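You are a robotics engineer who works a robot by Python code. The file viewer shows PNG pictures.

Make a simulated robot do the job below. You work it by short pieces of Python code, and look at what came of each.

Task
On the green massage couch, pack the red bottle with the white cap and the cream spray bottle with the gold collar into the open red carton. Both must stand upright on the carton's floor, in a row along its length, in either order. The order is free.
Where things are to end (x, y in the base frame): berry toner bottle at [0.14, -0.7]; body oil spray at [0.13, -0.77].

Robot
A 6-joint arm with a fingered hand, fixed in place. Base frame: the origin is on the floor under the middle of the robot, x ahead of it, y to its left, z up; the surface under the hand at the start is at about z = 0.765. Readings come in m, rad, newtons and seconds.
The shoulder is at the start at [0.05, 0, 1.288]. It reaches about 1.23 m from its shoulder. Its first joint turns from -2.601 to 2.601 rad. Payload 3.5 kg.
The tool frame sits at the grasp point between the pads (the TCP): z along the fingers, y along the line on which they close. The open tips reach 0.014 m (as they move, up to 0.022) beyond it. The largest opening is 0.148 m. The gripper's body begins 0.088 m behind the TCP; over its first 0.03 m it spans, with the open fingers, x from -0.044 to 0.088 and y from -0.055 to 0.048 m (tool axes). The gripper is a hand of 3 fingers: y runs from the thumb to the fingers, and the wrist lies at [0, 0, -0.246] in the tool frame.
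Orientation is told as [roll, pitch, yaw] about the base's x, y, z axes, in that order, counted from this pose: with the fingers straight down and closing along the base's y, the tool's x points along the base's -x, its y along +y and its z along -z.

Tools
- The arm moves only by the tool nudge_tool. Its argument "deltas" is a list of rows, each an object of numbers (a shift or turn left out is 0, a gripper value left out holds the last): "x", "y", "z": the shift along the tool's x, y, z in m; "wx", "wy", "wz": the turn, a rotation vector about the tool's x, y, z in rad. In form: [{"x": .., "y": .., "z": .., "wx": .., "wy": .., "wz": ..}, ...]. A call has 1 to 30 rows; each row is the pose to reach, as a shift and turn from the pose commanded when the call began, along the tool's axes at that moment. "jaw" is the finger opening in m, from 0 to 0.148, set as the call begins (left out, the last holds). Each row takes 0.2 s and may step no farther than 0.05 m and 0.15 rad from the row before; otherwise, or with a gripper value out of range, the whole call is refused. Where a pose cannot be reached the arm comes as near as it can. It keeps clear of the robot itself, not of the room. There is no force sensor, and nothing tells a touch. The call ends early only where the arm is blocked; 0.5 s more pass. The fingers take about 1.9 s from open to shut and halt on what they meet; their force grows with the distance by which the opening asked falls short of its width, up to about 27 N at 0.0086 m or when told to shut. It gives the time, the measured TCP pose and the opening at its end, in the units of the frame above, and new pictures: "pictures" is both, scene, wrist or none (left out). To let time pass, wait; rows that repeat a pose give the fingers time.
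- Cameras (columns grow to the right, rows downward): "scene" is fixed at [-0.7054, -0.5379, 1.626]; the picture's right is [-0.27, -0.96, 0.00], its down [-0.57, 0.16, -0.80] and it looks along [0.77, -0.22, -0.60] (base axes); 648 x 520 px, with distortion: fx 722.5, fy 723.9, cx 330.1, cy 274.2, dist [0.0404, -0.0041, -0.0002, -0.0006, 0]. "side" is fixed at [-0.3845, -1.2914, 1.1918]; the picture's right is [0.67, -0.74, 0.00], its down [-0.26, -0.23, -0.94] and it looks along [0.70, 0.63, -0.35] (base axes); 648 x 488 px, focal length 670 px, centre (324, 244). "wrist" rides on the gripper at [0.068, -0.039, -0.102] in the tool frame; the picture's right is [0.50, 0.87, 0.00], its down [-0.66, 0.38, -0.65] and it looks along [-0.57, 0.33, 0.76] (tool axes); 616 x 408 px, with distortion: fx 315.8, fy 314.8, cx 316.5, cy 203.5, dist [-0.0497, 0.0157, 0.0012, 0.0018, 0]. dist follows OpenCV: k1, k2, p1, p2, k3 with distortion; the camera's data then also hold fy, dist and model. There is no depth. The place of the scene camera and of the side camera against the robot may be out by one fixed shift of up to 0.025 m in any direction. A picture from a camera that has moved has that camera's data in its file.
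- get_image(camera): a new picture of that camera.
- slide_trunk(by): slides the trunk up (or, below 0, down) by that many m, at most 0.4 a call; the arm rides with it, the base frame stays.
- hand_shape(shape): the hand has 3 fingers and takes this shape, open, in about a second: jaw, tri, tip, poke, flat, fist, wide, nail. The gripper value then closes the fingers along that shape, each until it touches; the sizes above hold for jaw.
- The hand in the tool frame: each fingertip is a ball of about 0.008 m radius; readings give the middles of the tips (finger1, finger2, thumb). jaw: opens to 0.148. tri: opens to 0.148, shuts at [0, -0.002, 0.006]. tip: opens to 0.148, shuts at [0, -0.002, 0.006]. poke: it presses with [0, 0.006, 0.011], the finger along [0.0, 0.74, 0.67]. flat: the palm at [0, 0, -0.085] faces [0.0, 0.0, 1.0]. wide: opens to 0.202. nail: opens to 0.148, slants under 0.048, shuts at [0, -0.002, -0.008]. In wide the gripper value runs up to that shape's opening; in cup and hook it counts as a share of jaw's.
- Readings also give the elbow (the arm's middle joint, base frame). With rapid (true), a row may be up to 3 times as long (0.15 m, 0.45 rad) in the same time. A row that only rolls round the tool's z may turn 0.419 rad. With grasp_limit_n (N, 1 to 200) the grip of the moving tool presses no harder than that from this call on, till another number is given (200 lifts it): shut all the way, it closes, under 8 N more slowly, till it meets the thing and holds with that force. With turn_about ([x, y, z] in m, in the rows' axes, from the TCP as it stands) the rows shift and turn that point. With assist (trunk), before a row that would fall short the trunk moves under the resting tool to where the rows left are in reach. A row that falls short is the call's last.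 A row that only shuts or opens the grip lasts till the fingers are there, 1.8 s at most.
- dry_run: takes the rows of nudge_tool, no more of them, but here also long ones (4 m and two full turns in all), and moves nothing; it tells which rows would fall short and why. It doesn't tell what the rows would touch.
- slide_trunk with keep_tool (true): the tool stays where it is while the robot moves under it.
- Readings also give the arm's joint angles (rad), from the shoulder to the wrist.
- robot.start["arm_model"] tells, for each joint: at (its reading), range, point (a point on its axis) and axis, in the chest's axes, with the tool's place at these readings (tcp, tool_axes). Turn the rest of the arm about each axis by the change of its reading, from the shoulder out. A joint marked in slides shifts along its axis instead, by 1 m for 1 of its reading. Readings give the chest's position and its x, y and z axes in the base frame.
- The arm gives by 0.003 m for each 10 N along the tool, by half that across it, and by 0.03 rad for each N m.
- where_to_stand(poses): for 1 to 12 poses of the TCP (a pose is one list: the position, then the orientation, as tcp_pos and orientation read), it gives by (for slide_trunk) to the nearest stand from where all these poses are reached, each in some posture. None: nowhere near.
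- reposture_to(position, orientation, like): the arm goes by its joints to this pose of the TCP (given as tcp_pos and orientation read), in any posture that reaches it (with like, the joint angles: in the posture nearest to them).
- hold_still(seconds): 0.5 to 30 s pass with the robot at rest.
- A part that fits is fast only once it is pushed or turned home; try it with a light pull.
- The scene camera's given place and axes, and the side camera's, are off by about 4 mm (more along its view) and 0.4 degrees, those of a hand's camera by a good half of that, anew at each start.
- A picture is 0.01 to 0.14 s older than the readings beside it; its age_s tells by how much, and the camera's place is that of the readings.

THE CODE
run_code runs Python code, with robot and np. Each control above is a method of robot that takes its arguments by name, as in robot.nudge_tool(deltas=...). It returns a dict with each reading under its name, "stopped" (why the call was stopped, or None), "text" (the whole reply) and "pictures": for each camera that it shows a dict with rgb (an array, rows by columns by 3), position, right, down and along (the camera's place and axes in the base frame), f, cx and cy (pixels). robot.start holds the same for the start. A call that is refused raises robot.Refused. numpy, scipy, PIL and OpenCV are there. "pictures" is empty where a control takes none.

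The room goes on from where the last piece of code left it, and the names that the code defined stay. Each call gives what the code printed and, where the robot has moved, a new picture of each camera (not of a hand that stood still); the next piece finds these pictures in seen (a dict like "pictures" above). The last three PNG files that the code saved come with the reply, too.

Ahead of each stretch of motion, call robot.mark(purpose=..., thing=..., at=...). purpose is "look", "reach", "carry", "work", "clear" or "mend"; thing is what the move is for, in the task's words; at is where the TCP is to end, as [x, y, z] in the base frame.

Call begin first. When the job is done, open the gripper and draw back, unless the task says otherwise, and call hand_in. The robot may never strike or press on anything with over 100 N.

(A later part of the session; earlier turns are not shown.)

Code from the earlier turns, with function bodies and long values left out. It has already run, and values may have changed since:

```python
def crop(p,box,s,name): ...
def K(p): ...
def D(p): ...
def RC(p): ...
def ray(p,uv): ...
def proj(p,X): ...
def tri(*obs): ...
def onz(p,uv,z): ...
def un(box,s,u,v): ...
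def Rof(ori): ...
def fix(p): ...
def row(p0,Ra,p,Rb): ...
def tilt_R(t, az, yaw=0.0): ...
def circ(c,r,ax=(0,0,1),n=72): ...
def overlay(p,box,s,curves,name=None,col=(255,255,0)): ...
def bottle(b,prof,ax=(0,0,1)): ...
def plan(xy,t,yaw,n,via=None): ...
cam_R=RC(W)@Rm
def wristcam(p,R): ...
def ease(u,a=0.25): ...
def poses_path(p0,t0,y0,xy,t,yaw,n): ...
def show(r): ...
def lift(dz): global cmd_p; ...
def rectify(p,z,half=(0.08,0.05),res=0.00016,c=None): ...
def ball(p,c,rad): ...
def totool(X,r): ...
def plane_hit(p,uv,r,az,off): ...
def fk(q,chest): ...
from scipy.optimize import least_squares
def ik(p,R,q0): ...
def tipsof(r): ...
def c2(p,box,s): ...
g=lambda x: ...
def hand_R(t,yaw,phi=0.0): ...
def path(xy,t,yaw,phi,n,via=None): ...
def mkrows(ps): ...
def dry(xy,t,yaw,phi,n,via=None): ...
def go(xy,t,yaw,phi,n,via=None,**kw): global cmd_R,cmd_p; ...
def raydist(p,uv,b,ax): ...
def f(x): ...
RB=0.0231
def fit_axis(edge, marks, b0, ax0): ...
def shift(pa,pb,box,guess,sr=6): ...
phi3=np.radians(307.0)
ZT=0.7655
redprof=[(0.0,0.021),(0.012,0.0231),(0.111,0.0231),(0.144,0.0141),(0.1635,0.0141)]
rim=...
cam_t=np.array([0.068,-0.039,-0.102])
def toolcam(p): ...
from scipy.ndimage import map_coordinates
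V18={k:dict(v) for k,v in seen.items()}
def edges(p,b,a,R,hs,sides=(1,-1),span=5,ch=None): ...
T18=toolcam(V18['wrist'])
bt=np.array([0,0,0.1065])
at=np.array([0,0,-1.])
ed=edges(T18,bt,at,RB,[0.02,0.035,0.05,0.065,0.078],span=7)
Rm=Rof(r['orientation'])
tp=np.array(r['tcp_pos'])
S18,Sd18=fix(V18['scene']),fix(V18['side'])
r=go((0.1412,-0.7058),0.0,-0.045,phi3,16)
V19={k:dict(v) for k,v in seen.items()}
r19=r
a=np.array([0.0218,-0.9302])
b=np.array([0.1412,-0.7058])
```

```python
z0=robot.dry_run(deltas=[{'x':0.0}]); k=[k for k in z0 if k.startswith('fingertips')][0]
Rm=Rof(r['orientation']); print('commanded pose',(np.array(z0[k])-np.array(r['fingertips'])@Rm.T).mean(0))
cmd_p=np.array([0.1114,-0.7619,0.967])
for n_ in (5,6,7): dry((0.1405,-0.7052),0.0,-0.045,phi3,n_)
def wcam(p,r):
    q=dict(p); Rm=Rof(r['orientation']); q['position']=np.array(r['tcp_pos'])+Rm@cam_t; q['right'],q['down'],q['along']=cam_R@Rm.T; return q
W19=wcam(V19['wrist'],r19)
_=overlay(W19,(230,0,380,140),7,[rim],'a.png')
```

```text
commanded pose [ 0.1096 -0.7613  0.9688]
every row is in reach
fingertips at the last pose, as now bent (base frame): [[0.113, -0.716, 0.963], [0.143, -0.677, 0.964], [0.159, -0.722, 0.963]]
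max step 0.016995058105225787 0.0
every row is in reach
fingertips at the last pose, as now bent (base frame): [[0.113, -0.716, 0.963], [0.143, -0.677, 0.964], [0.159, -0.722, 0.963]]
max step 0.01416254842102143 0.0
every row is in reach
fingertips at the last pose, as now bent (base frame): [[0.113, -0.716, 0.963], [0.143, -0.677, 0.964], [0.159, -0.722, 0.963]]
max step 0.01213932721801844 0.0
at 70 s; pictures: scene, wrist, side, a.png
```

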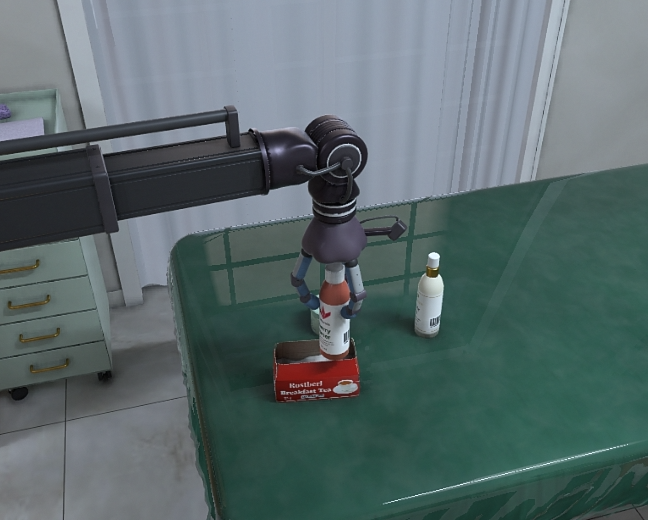

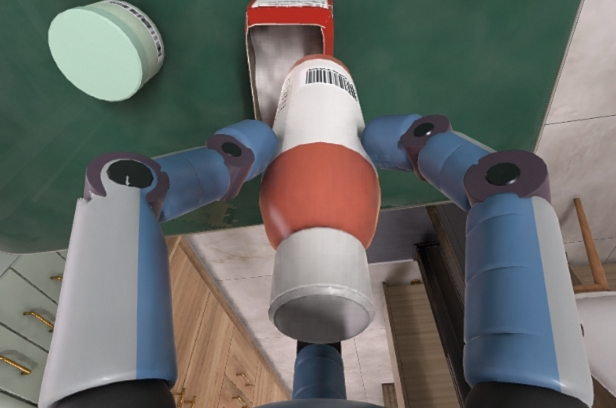

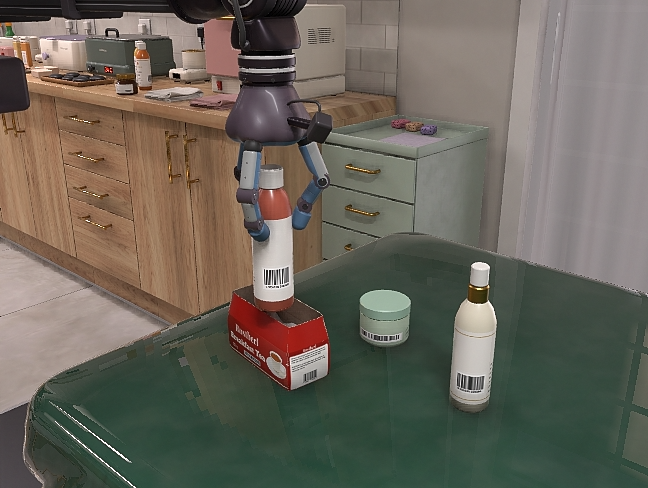

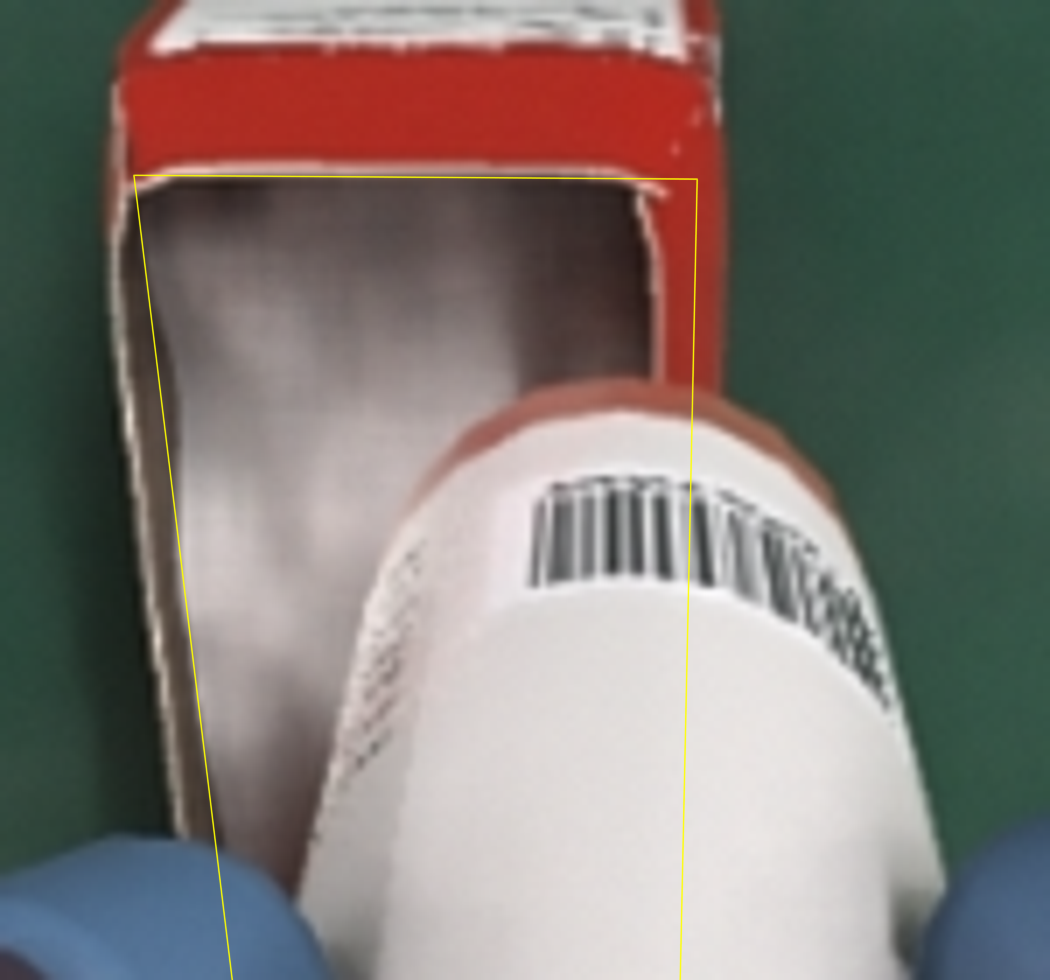

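```python
def bottle_tool(T,R,hs,b0,span=7):
    ed=[x for x in edges(T,b0,np.array([0,0,-1.]),R,hs,span=span) if x[3]>25]
    return ed
def lateral_axis(T,ed,R,z0):
    # returns lateral (picture right) position of the axis at tool z0, its slope, and the radius; axis assumed through the tool axis in depth
    rt=cam_R[0].copy(); rt[2]=0; rt/=np.linalg.norm(rt)
    def f(x):
        a=np.array([0,0,1.])+rt*x[1]; a/=np.linalg.norm(a); b=rt*x[0]+[0,0,z0]
        return [raydist(T,uv,b,a)-x[2] for _,uv,_,_ in ed]
    s=least_squares(f,[0,0,R]); return s.x,np.abs(s.fun).max()
rt=cam_R[0].copy(); rt[2]=0; rt/=np.linalg.norm(rt); fw=np.array([-rt[1],rt[0],0])
def rimpts(T,rows_,cols,zr):
    g=T['rgb'].astype(float); g=g[...,1]*0.5+g[...,2]*0.5; out=[]
    for v,c in zip(rows_,cols):
        xs=np.arange(c-4,c+4,0.05); pr=sum(map_coordinates(g,[np.full_like(xs,v+o),xs],order=3) for o in(-1,0,1))
        X=onz(T,(xs[np.argmax(pr)],v),zr); out.append((X@rt,X@fw))
    return np.array(out)
T19=toolcam(V19['wrist'])
ed=bottle_tool(T19,RB,[0.016,0.025,0.035,0.045,0.055,0.065],bt); print([x[1].round(1).tolist() for x in ed])
print(lateral_axis(T19,ed,RB,0.1065))
print(lateral_axis(T18,bottle_tool(T18,RB,[0.016,0.025,0.035,0.045,0.055,0.065],bt),RB,0.1065))
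Lp=rimpts(T19,[38,48,60,75,90,105,115],[246.5,247,248.5,250,252,254,255],0.121); Rp=rimpts(T19,[38,43,48,51],[323.5,323.5,323.5,323.5],0.121)
print(Lp,Rp); print(Rof(r['orientation'])@rt,Rof(r['orientation'])@fw)
print('far rim',onz(T19,(285,23.3),0.121)@fw)
```

```text
[[281.4, 87.5], [354.6, 86.8], [280.2, 93.1], [356.2, 92.3], [278.7, 99.8], [357.9, 99.0], [277.0, 107.1], [359.8, 106.2], [275.1, 115.1], [361.9, 114.2], [273.0, 123.9], [364.0, 123.0]]
(array([ 0.0011, -0.0021,  0.0235]), np.float64(6.30418356326809e-05))
(array([ 0.001 , -0.0045,  0.0235]), np.float64(9.952843084950341e-05))
[[-0.0457 -0.0283]
 [-0.046  -0.0222]
 [-0.0462 -0.0145]
 [-0.0461 -0.0044]
 [-0.0461  0.0063]
 [-0.0461  0.0176]
 [-0.0462  0.0256]] [[ 0.0045 -0.028 ]
 [ 0.0048 -0.025 ]
 [ 0.0049 -0.0219]
 [ 0.0049 -0.02  ]]
[-0.986   0.1666  0.0003] [ 0.1666  0.986  -0.0045]
far rim -0.036738483978081674
at 70 s; pictures: none, as the robot has not moved
```

```python
r=go(cmd_p[:2]+[0.0316,0.0568],0.0,-0.045,phi3,7)
```

```text
{'stopped': None, 'time': 71.4, 'tcp_pos': [0.1395, -0.7085, 0.9667], 'orientation': [-0.003, 0.003, 0.88], 'gripper_width': 0.0406, 'fingertips': [[0.0237, 0.0123, 0.0061], [-0.0246, 0.0127, 0.005], [0.0003, -0.0274, 0.0055]], 'joint angles': [1.443, 0.0, 0.136, 0.136, -0.002, -1.567, 2.388], 'chest position': [-0.0002, -0.0014, 1.2122]}
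cmd [ 0.143  -0.7051  0.967 ] err [-0.0035 -0.0034 -0.0003] [-0.0042 -0.0004 -0.    ]
at 71 s; pictures: scene, wrist, side
```

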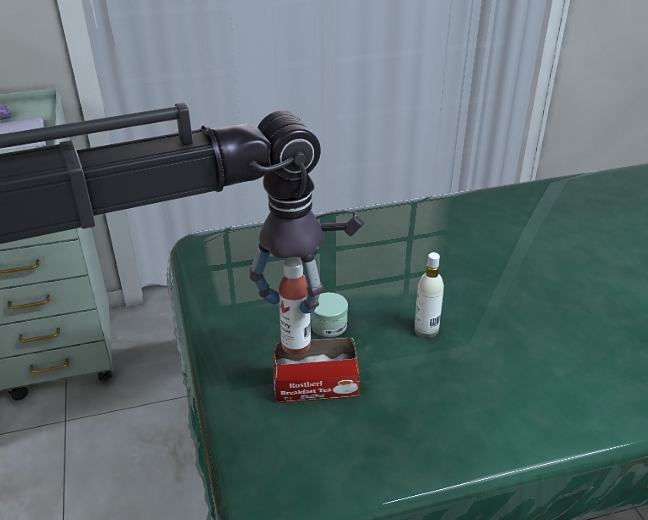

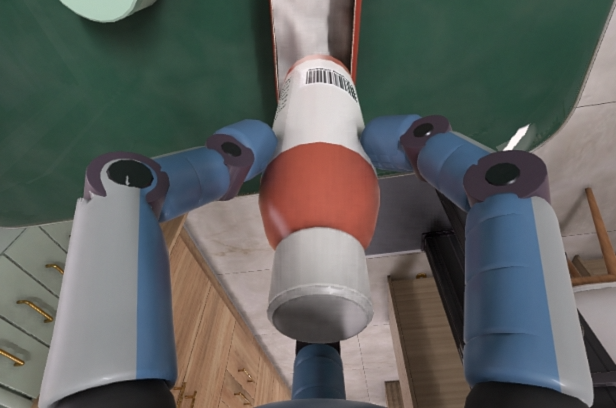

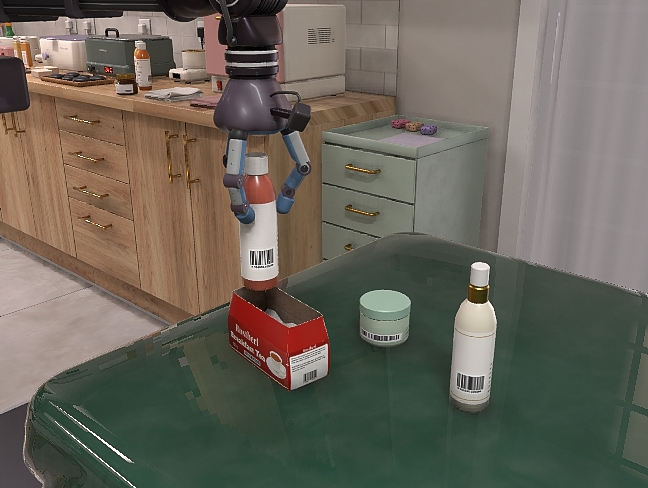

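```python
V20={k:dict(v) for k,v in seen.items()}; r20=r; T20=toolcam(V20['wrist'])
ed=bottle_tool(T20,RB,[0.035,0.045,0.055,0.065],bt); print([x[1].round(1).tolist() for x in ed]); print(lateral_axis(T20,ed,RB,0.1065))
Lp=rimpts(T20,[5,20,35,50,62,72],[271,272,273.5,275,276,277],0.121); Rp=rimpts(T20,[5,20,35,50,62],[355,354,353,352,351],0.121)
print(Lp,Rp)
crop(T20,(255,0,380,125),8,'a.png')
S20,Sd20=fix(V20['scene']),fix(V20['side']); Rm=Rof(r['orientation']); tp=np.array(r['tcp_pos'])
_=overlay(S20,(262,315,372,410),9,bottle(tp+Rm@(bt+rt*0.001),redprof,Rm@at)[:2]+[rim],'b.png')
```

```text
[[276.9, 99.4], [357.7, 99.0], [276.7, 107.1], [359.5, 106.3], [274.8, 115.0], [361.6, 114.2], [272.6, 123.8], [363.6, 123.1]]
(array([ 0.0004, -0.0117,  0.0236]), np.float64(0.000465389250100548))
[[-0.0261 -0.047 ]
 [-0.0263 -0.0387]
 [-0.0273 -0.0299]
 [-0.0274 -0.0207]
 [-0.0257 -0.013 ]
 [-0.0279 -0.0063]] [[ 0.0236 -0.0469]
 [ 0.0236 -0.0386]
 [ 0.0236 -0.0298]
 [ 0.0236 -0.0206]
 [ 0.0235 -0.0129]]
at 71 s; pictures: a.png, b.png
```

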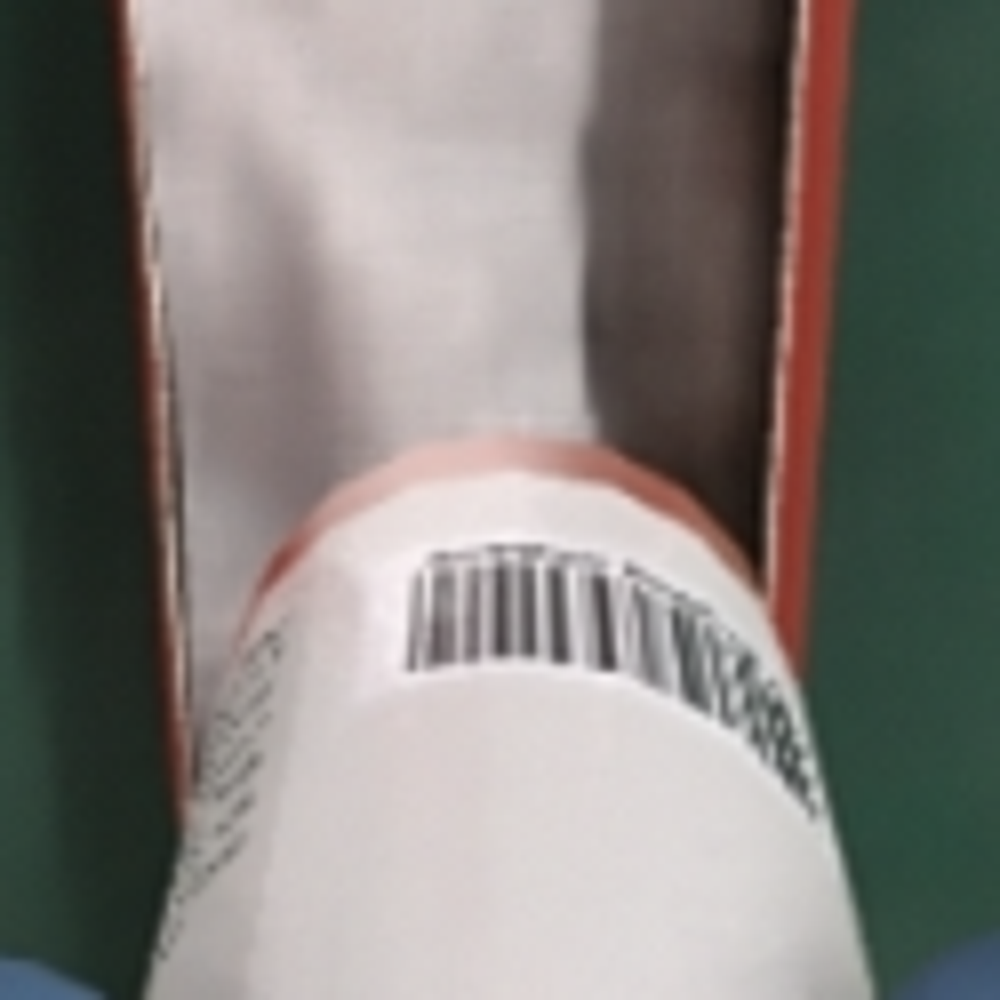

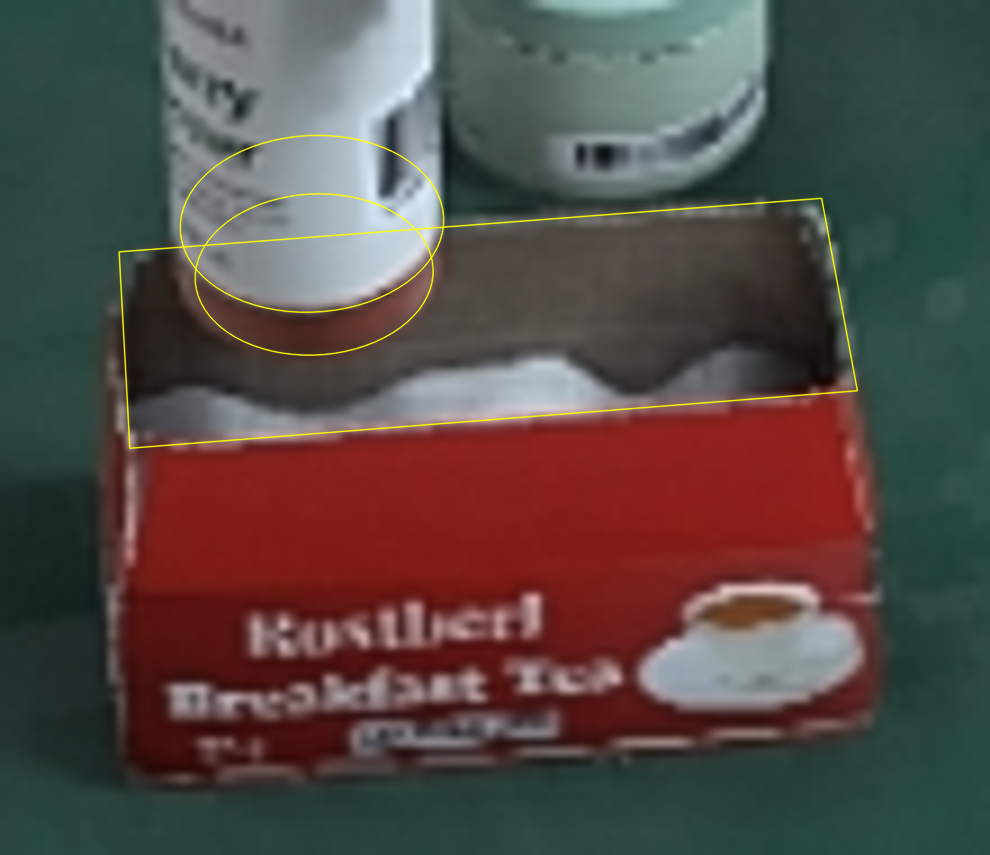

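```python
r=go(cmd_p[:2]+[0.0031,0.0015],0.0,-0.045,phi3,2,pictures='wrist')
T21=toolcam(r['pictures']['wrist']); r21=r
def rimpts2(T,rows_,c0,zr,side,span=5):
    # outer step from the pale rim line to the red flap
    g=T['rgb'].astype(float); g=g[...,1]*0.5+g[...,2]*0.5; out=[]
    for v in rows_:
        fwv=onz(T,(317,v),zr)@fw; c=proj(T,rt*c0+fw*fwv+[0,0,zr])[0,0]
        xs=np.arange(c-span,c+span,0.05); pr=sum(map_coordinates(g,[np.full_like(xs,v+o),xs],order=3) for o in(-1,0,1))/3
        d=(pr[20:]-pr[:-20])*(-side); X=onz(T,(xs[np.argmax(d)+10],v),zr); out.append(X@rt)
    return np.array(out)
for T in (T20,T21):
    Lp=rimpts2(T,[10,25,40,55,65],-0.0265,0.121,-1); Rp=rimpts2(T,[10,25,40,55,62],0.025,0.121,1)
    ed=bottle_tool(T,RB,[0.045,0.05,0.055,0.06,0.065],bt)
    print(Lp,Rp,'centre',(np.median(Lp)+np.median(Rp))/2,lateral_axis(T,ed,RB,0.06))
crop(T21,(255,0,380,125),8,'a.png')
```

```text
{'stopped': None, 'time': 72.5, 'tcp_pos': [0.1434, -0.707, 0.9667], 'orientation': [-0.002, 0.003, 0.882], 'gripper_width': 0.0406, 'fingertips': [[0.0237, 0.0123, 0.0061], [-0.0246, 0.0127, 0.005], [0.0003, -0.0274, 0.0055]], 'joint angles': [1.44, 0.0, 0.136, 0.136, -0.002, -1.567, 2.391], 'chest position': [-0.0001, -0.0013, 1.2122]}
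cmd [ 0.1461 -0.7036  0.967 ] err [-0.0027 -0.0034 -0.0003] [-0.0036  0.0004  0.002 ]
[-0.0281 -0.0279 -0.028  -0.0282 -0.0264] [0.0239 0.0242 0.0242 0.0243 0.024 ] centre -0.0019211597983381356 (array([0.0011, 0.0044, 0.0235]), np.float64(5.1343851596673956e-05))
[-0.0253 -0.0253 -0.0254 -0.0254 -0.0253] [0.0267 0.0268 0.0268 0.0268 0.0268] centre 0.0007293396222012322 (array([0.0011, 0.0034, 0.0235]), np.float64(5.3747971369838554e-05))
at 73 s; pictures: scene, wrist, side, a.png
```

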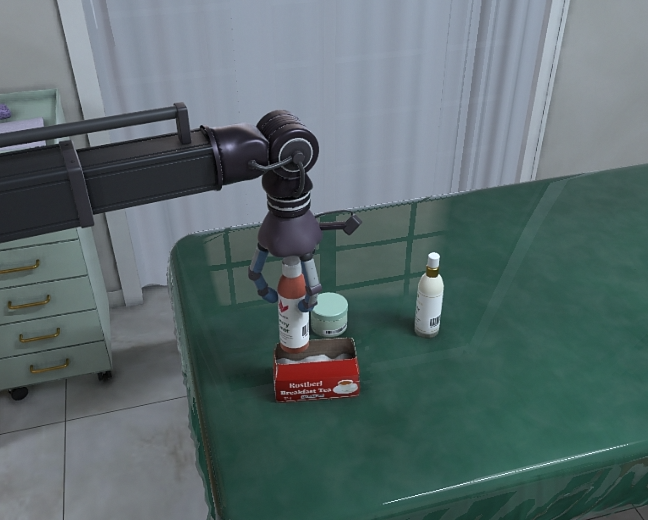

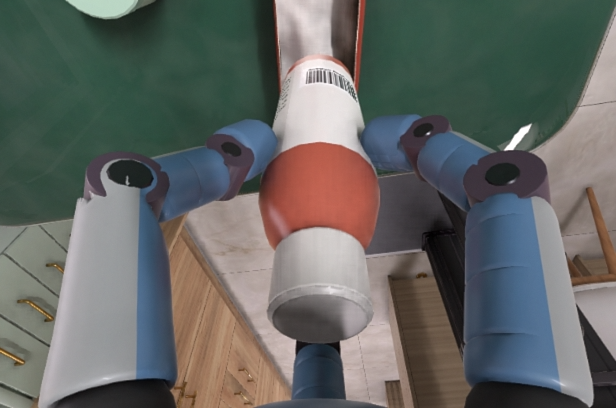

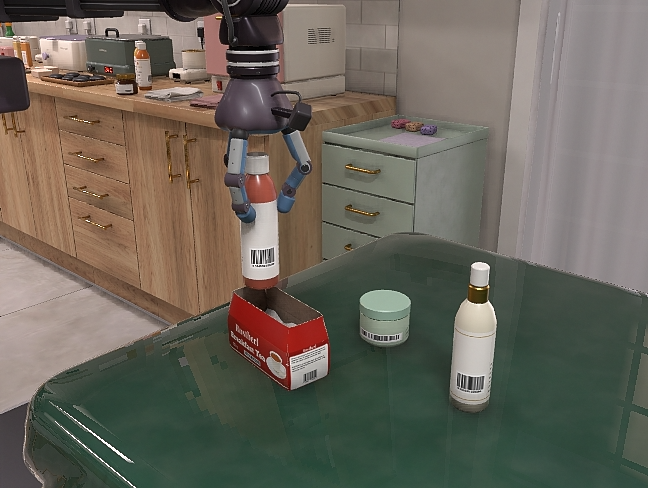

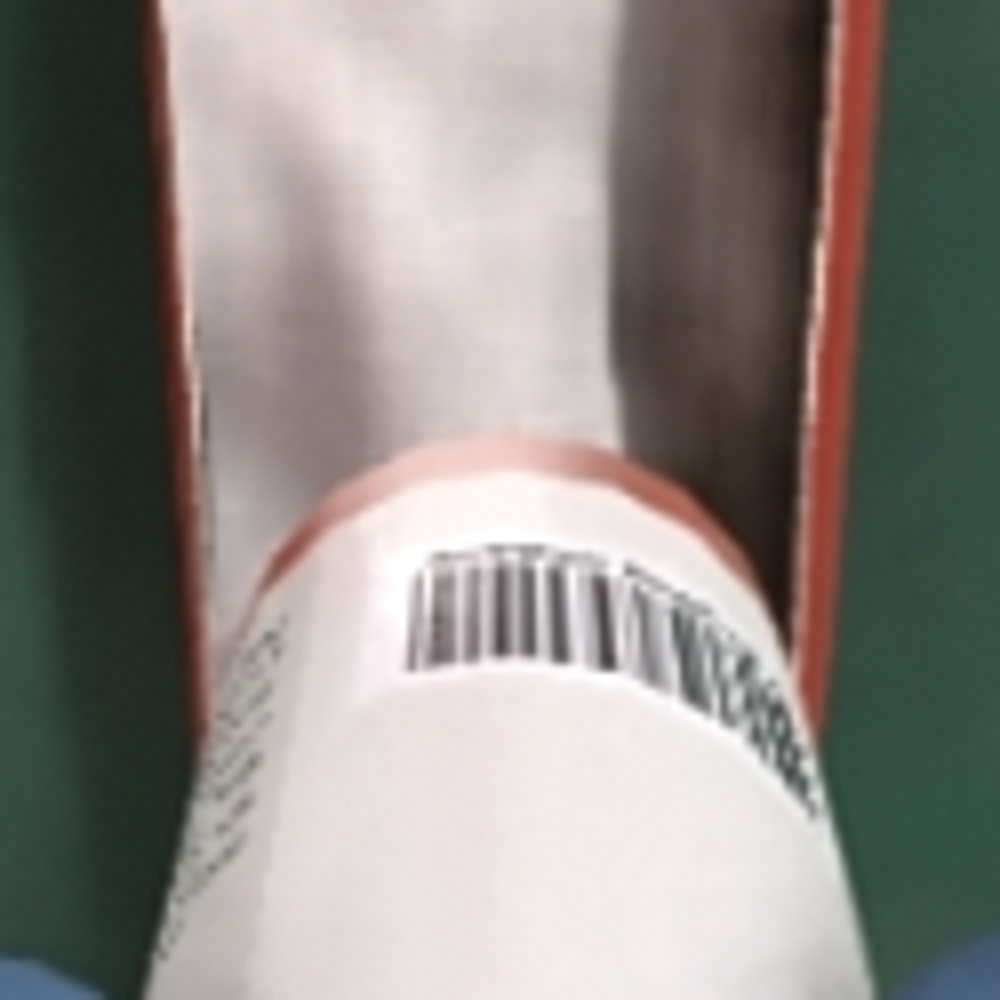

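```python
def snap(): return {c:robot.get_image(camera=c)['pictures'][c] for c in ('scene','wrist','side')}
ref=snap(); ref_z=cmd_p[2]; ref_c=np.array([0.1425,-0.707,1.015])
def monitor(boxS=(244,150,271,178),boxW=(290,215,360,250)):
    v=snap(); dz=cmd_p[2]-ref_z; sd=fix(v['side'])
    g=proj(sd,ref_c+[0,0,dz])[0]-proj(sd,ref_c)[0]; per=(proj(sd,ref_c+[0,0,dz-0.001])[0]-proj(sd,ref_c+[0,0,dz])[0])[1]
    d,q=shift(ref['side'],v['side'],boxS,g,9)
    w=shift(ref['wrist'],v['wrist'],boxW,(0,0),12)
    c1=shift(ref['side'],v['side'],(286,345,330,392),(0,0)); c2_=shift(ref['scene'],v['scene'],(272,378,362,403),(0,0))
    print('down %.4f  bottle lag mm %.1f side-x px %.1f (q %.2f) | in hand px'%(-dz,(g[1]-d[1])/per,d[0]-g[0],q),w[0],round(w[1],2),'| carton px',c1[0],c2_[0])
    return (g[1]-d[1])/per,w[0],max(np.abs(c1[0]).max(),np.abs(c2_[0]).max())
r=lift(-0.023); m=monitor()
```

```text
{'stopped': None, 'time': 73.5, 'tcp_pos': [0.1432, -0.7064, 0.9442], 'orientation': [-0.002, 0.003, 0.882], 'gripper_width': 0.0406, 'fingertips': [[0.0237, 0.0123, 0.0061], [-0.0246, 0.0127, 0.005], [0.0003, -0.0274, 0.0055]], 'joint angles': [1.44, 0.0, 0.136, 0.136, -0.002, -1.567, 2.391], 'chest position': [-0.0001, 0.0001, 1.1886]}
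cmd [ 0.1461 -0.7036  0.944 ]
down 0.0230  bottle lag mm -0.9 side-x px 0.2 (q 0.92) | in hand px [0.125 0.   ] 1.0 | carton px [0. 0.] [0. 0.]
at 73 s; pictures: scene, wrist, side
```

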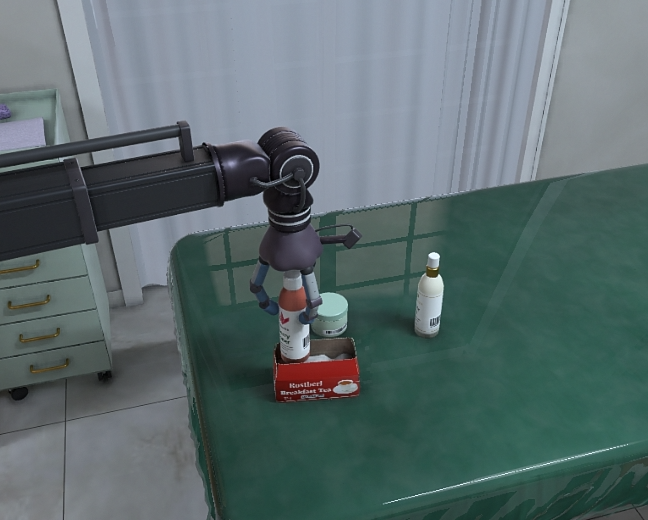

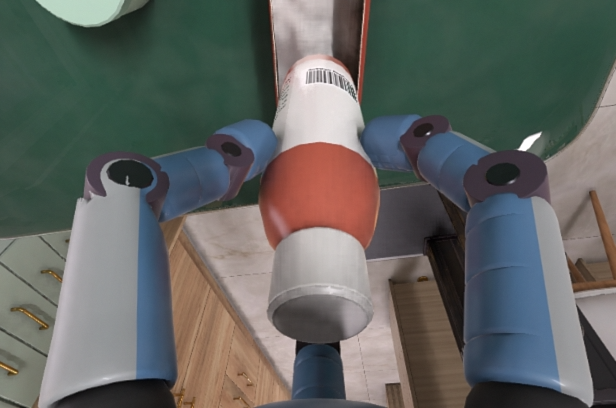

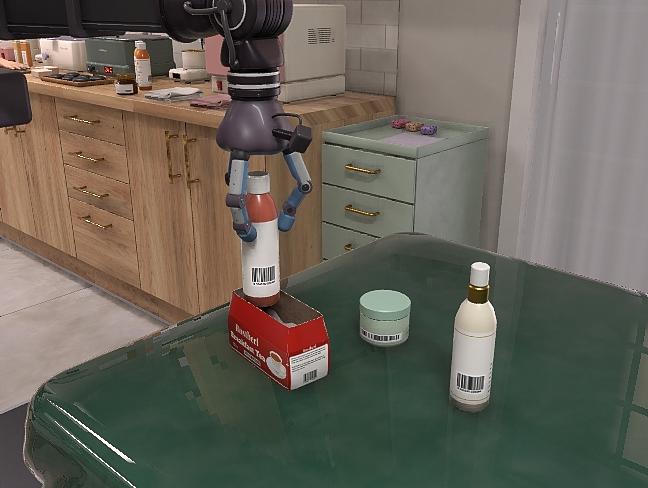

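```python
for dz in (-0.029,-0.007,-0.007):
    r=lift(dz); m=monitor()
    if m[0]>0.8 or np.abs(m[1]).max()>1.0 or m[2]>0.6: break
```

```text
{'stopped': None, 'time': 74.4, 'tcp_pos': [0.1425, -0.7069, 0.9144], 'orientation': [-0.002, 0.003, 0.882], 'gripper_width': 0.0406, 'fingertips': [[0.0237, 0.0123, 0.0061], [-0.0246, 0.0127, 0.005], [0.0003, -0.0274, 0.0055]], 'joint angles': [1.44, 0.0, 0.136, 0.136, -0.002, -1.567, 2.391], 'chest position': [-0.0016, -0.0004, 1.1609]}
cmd [ 0.1461 -0.7036  0.915 ]
down 0.0520  bottle lag mm -0.8 side-x px 0.5 (q 0.90) | in hand px [0. 0.] 1.0 | carton px [0. 0.] [0. 0.]
{'stopped': None, 'time': 75.2, 'tcp_pos': [0.1413, -0.7062, 0.908], 'orientation': [-0.002, 0.003, 0.882], 'gripper_width': 0.0405, 'fingertips': [[0.0237, 0.0123, 0.0061], [-0.0256, 0.0145, 0.0051], [0.0003, -0.0274, 0.0055]], 'joint angles': [1.44, 0.0, 0.136, 0.136, -0.002, -1.567, 2.391], 'chest position': [-0.0, 0.0006, 1.1536]}
cmd [ 0.1461 -0.7036  0.908 ]
down 0.0590  bottle lag mm 0.2 side-x px 0.2 (q 0.88) | in hand px [ 0.125 -0.125] 1.0 | carton px [0. 0.] [0. 0.]
{'stopped': None, 'time': 76.0, 'tcp_pos': [0.1421, -0.7063, 0.9022], 'orientation': [-0.002, 0.003, 0.882], 'gripper_width': 0.0405, 'fingertips': [[0.0237, 0.0123, 0.0061], [-0.0256, 0.0145, 0.0051], [0.0003, -0.0274, 0.0055]], 'joint angles': [1.44, 0.0, 0.136, 0.136, -0.002, -1.567, 2.391], 'chest position': [-0.0, -0.0007, 1.1473]}
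cmd [ 0.1461 -0.7036  0.901 ]
down 0.0660  bottle lag mm 0.1 side-x px 0.3 (q 0.88) | in hand px [ 0.25  -0.125] 1.0 | carton px [0. 0.] [0. 0.]
at 76 s; pictures: scene, wrist, side
```

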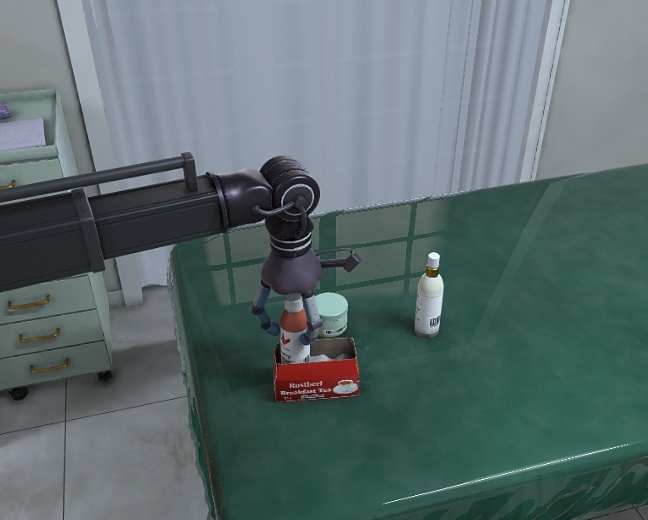

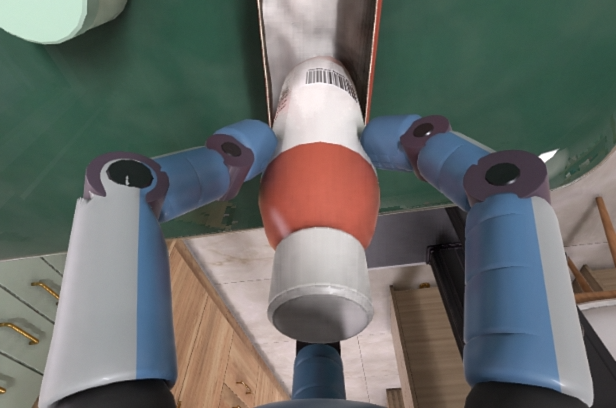

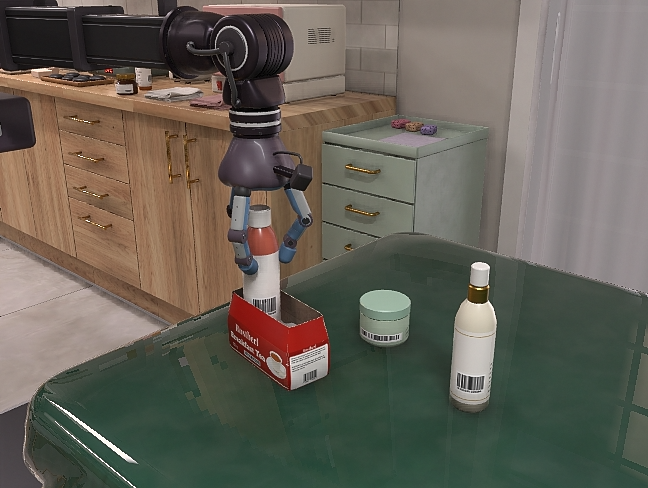

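```python
for dz in (-0.022,-0.006):
    r=lift(dz); m=monitor()
    if m[0]>1.0 or np.abs(m[1]).max()>1.0 or m[2]>0.6: break
```

```text
{'stopped': None, 'time': 76.8, 'tcp_pos': [0.142, -0.7065, 0.8796], 'orientation': [-0.002, 0.003, 0.882], 'gripper_width': 0.0405, 'fingertips': [[0.0237, 0.0123, 0.0061], [-0.0256, 0.0145, 0.0051], [0.0003, -0.0274, 0.0055]], 'joint angles': [1.44, 0.0, 0.136, 0.136, -0.002, -1.567, 2.391], 'chest position': [0.0002, -0.0001, 1.1251]}
cmd [ 0.1461 -0.7036  0.879 ]
down 0.0880  bottle lag mm 0.1 side-x px 0.2 (q 0.83) | in hand px [ 0.25  -0.125] 1.0 | carton px [0. 0.] [0. 0.]
{'stopped': None, 'time': 77.6, 'tcp_pos': [0.1419, -0.7063, 0.8742], 'orientation': [-0.002, 0.003, 0.882], 'gripper_width': 0.0405, 'fingertips': [[0.024, 0.0132, 0.0053], [-0.025, 0.0127, 0.0052], [0.0003, -0.0274, 0.0055]], 'joint angles': [1.44, 0.0, 0.136, 0.136, -0.002, -1.567, 2.391], 'chest position': [0.0005, -0.0007, 1.1206]}
cmd [ 0.1461 -0.7036  0.873 ]
down 0.0940  bottle lag mm 0.1 side-x px 0.4 (q 0.80) | in hand px [0.    1.125] 1.0 | carton px [0. 0.] [0. 0.]
at 78 s; pictures: scene, wrist, side
```

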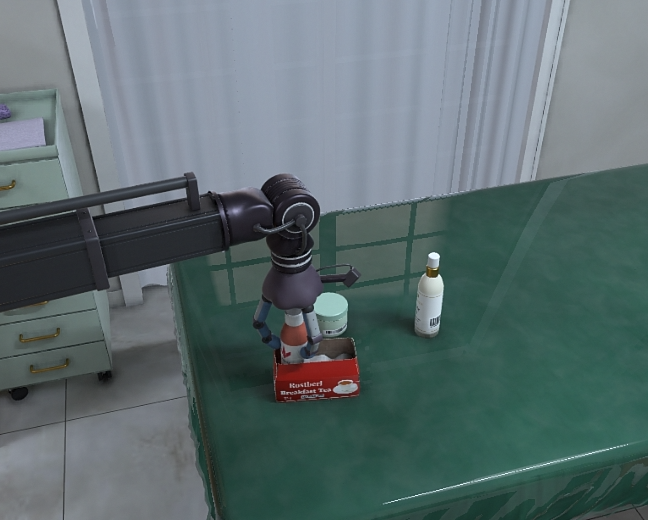

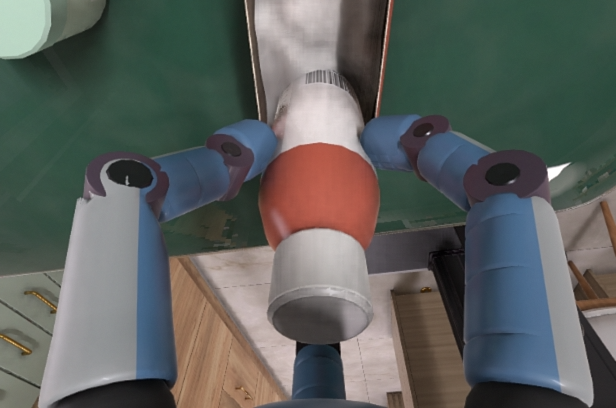

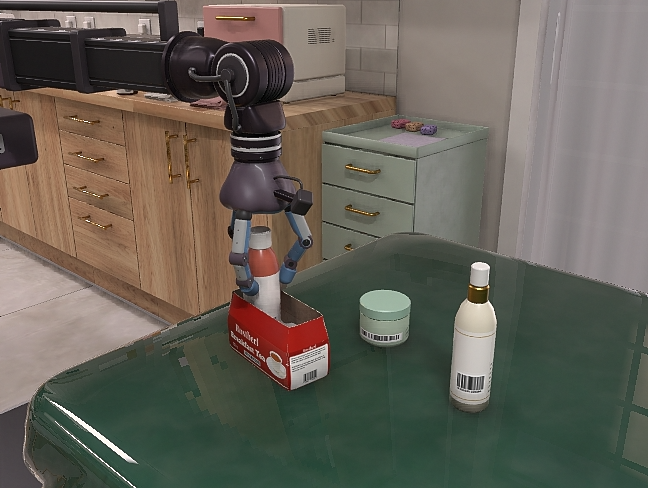

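```python
robot.mark(purpose="clear",thing="red bottle with the white cap",at=[0.142,-0.706,0.968])
r=robot.nudge_tool(deltas=[{'x':0.0}],jaw=0.074); show(r)
r=lift(0.095)
```

```text
{'stopped': None, 'time': 79.3, 'tcp_pos': [0.1425, -0.7066, 0.872], 'orientation': [-0.002, 0.003, 0.882], 'gripper_width': 0.074, 'fingertips': [[0.0391, 0.0214, 0.0054], [-0.0395, 0.0223, 0.0057], [-0.0001, -0.0452, 0.0059]], 'joint angles': [1.44, 0.0, 0.136, 0.136, -0.002, -1.567, 2.391], 'chest position': [-0.0011, 0.0001, 1.1186]}
{'stopped': None, 'time': 80.9, 'tcp_pos': [0.1425, -0.7053, 0.9679], 'orientation': [-0.002, 0.003, 0.882], 'gripper_width': 0.074, 'fingertips': [[0.0391, 0.0214, 0.0054], [-0.0395, 0.0223, 0.0057], [-0.0001, -0.0452, 0.0059]], 'joint angles': [1.442, 0.0, 0.136, 0.136, -0.002, -1.567, 2.391], 'chest position': [0.0005, 0.001, 1.2133]}
cmd [ 0.1461 -0.7036  0.968 ]
at 81 s; pictures: scene, wrist, side
```

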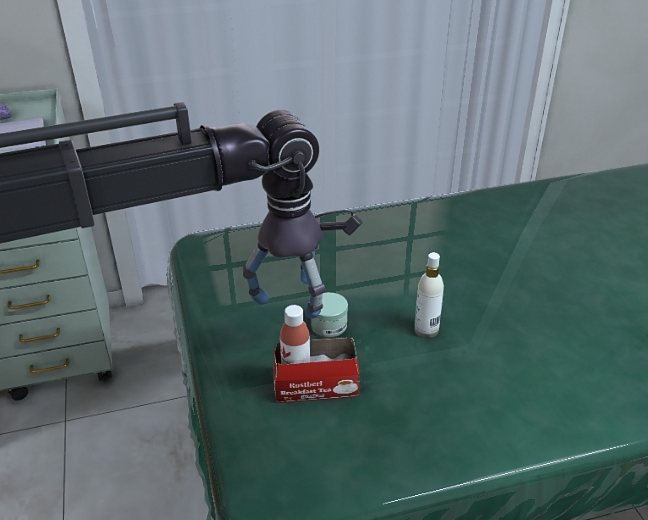

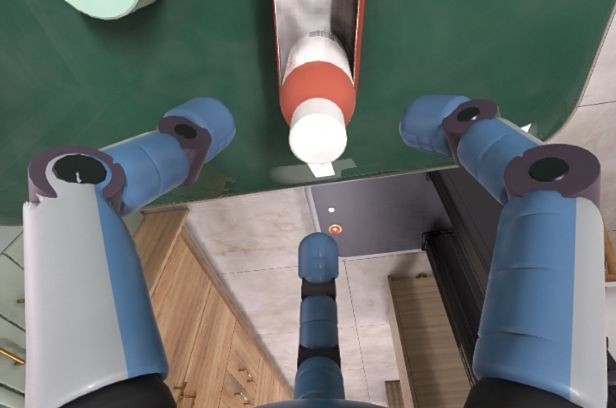

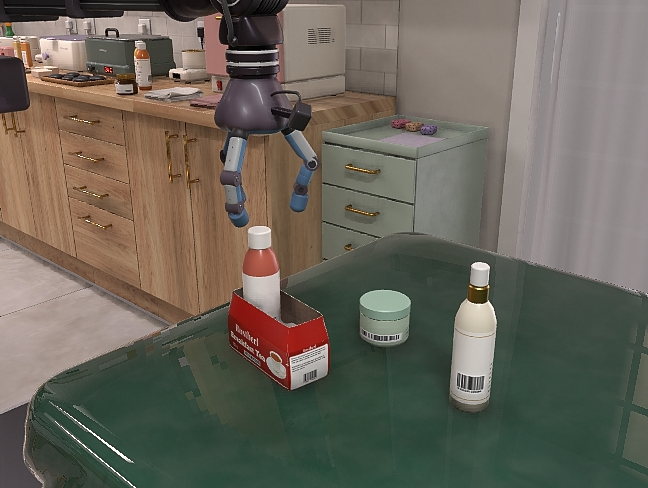

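```python
V22={k:dict(v) for k,v in seen.items()}; r22=r
cmd_p=np.array([0.1437,-0.7050,0.968]); phi4=phi3-np.radians(60)
for n_ in (16,18,20): dry((0.2148,-0.9685),0.0,-0.045,phi4,n_)
sp=[(0.0,0.020),(0.012,0.0222),(0.096,0.0222),(0.104,0.0222),(0.1695,0.0095)]
_=overlay(fix(V22['side']),(440,255,510,420),7,bottle(np.array([0.2135,-0.9675,ZT]),sp),'a.png')
```

```text
every row is in reach
fingertips at the last pose, as now bent (base frame): [[0.206, -1.014, 0.962], [0.179, -0.941, 0.962], [0.256, -0.954, 0.962]]
max step 0.022743659067480375 0.08726646259971743
would fall short: row 16 (row 16: the arm is stretched; short by 0.013 m and 0.035 rad; no clear posture reaches the last pose from here; with assist the robot looks for a place from which the rows are in reach)
fingertips at the last pose, as now bent (base frame): [[0.206, -1.014, 0.962], [0.179, -0.941, 0.962], [0.256, -0.954, 0.962]]
max step 0.020216585837760342 0.0775701889775266
would fall short: row 16 (row 16: the arm is stretched; short by 0.009 m and 0.035 rad; no clear posture reaches the last pose from here; with assist the robot looks for a place from which the rows are in reach)
fingertips at the last pose, as now bent (base frame): [[0.206, -1.014, 0.962], [0.179, -0.941, 0.962], [0.256, -0.954, 0.962]]
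max step 0.01819492725398429 0.06981317007977345
at 81 s; pictures: scene, wrist, side, a.png
```

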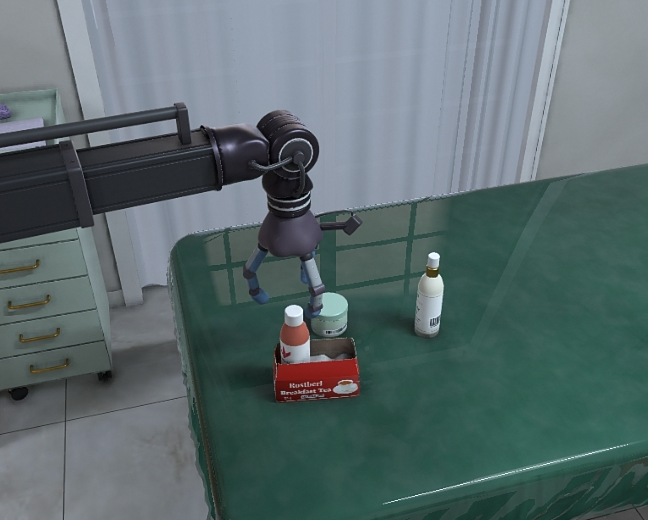

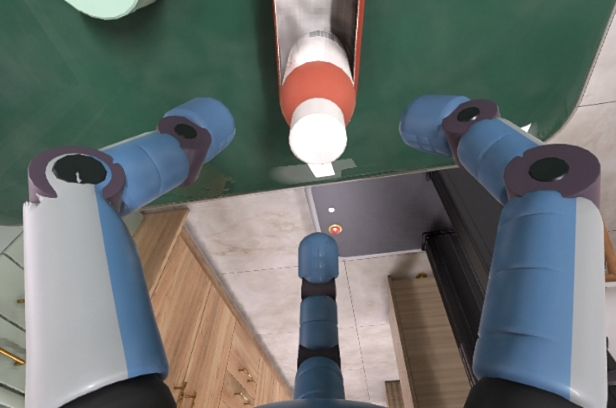

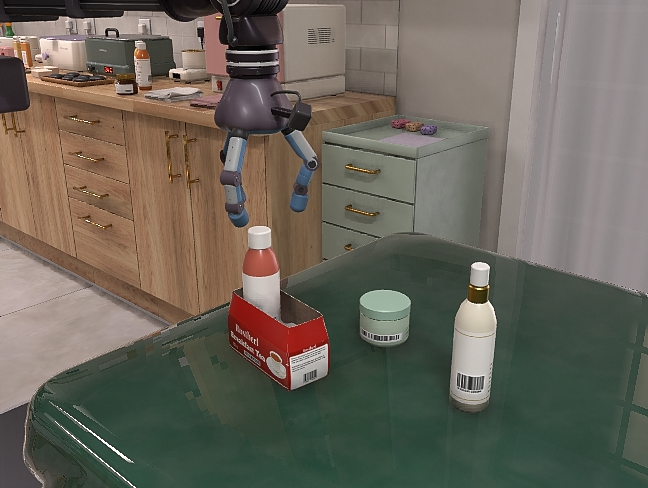

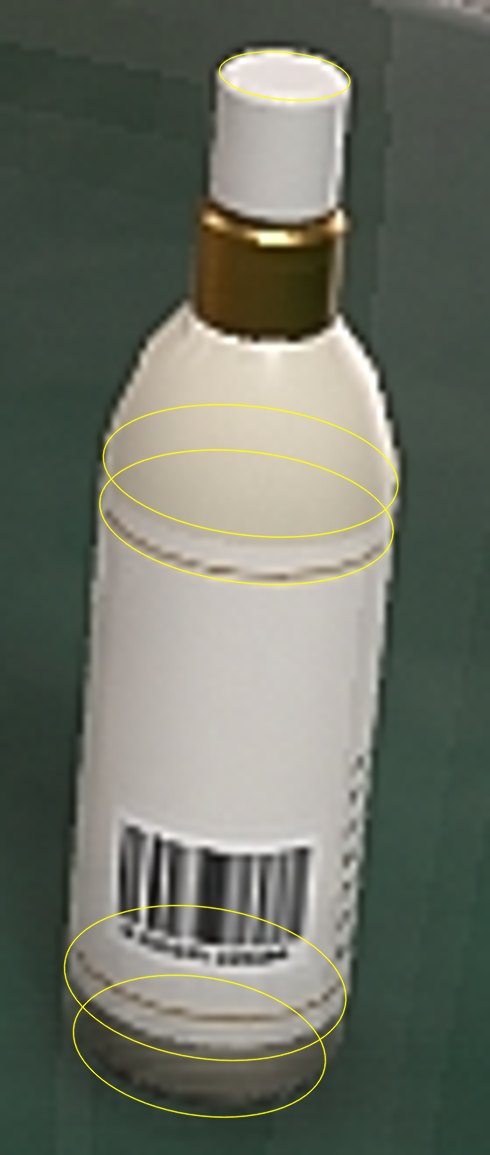

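```python
robot.mark(purpose="reach",thing="cream spray bottle with the gold collar",at=[0.214,-0.968,0.868])
r=go((0.2148,-0.9685),0.0,-0.045,phi4,16)
```

```text
{'stopped': None, 'time': 84.6, 'tcp_pos': [0.2119, -0.9689, 0.9692], 'orientation': [0.0, 0.0, 1.927], 'gripper_width': 0.074, 'fingertips': [[0.0391, 0.0214, 0.0054], [-0.0395, 0.0223, 0.0057], [-0.0001, -0.0452, 0.0059]], 'joint angles': [1.405, 0.0, 0.271, 0.271, 0.0, -1.573, 1.381], 'chest position': [0.0005, 0.001, 1.2131]}
cmd [ 0.2148 -0.9685  0.968 ] err [-0.0029 -0.0004  0.0012] [ 0.      0.     -0.0002]
at 85 s; pictures: scene, wrist, side
```

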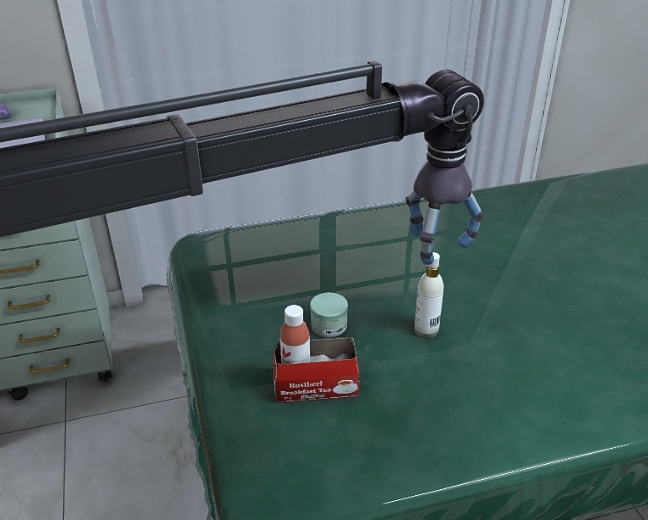

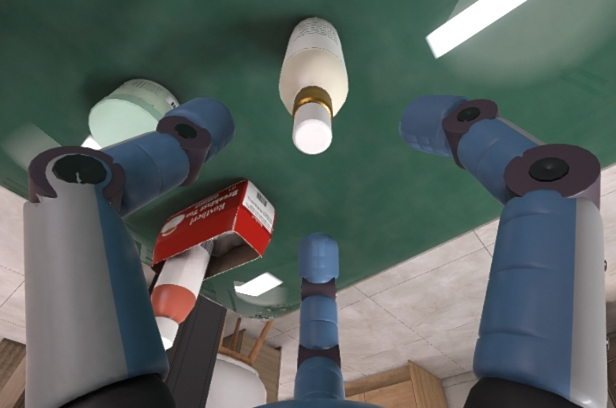

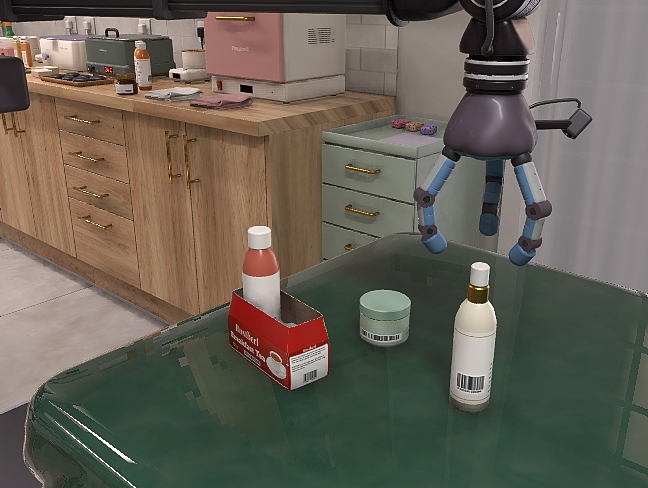

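```python
V23={k:dict(v) for k,v in seen.items()}; r23=r; T23=toolcam(V23['wrist'])
RS=0.0223; sprprof=[(0.0,0.020),(0.012,RS),(0.104,RS),(0.13,0.0112),(0.148,0.0112),(0.1695,0.0095)]
bs=np.array([0,0,0.9685-ZT])
overlay(T23,(265,5,365,165),6,bottle(bs,sprprof,at),'a.png')
T22=toolcam(V22['wrist']); _=overlay(T22,(265,15,375,175),6,bottle(np.array([0,0,0.968-ZT-0.001]),redprof,at),'b.png')
```

```text
at 85 s; pictures: a.png, b.png
```

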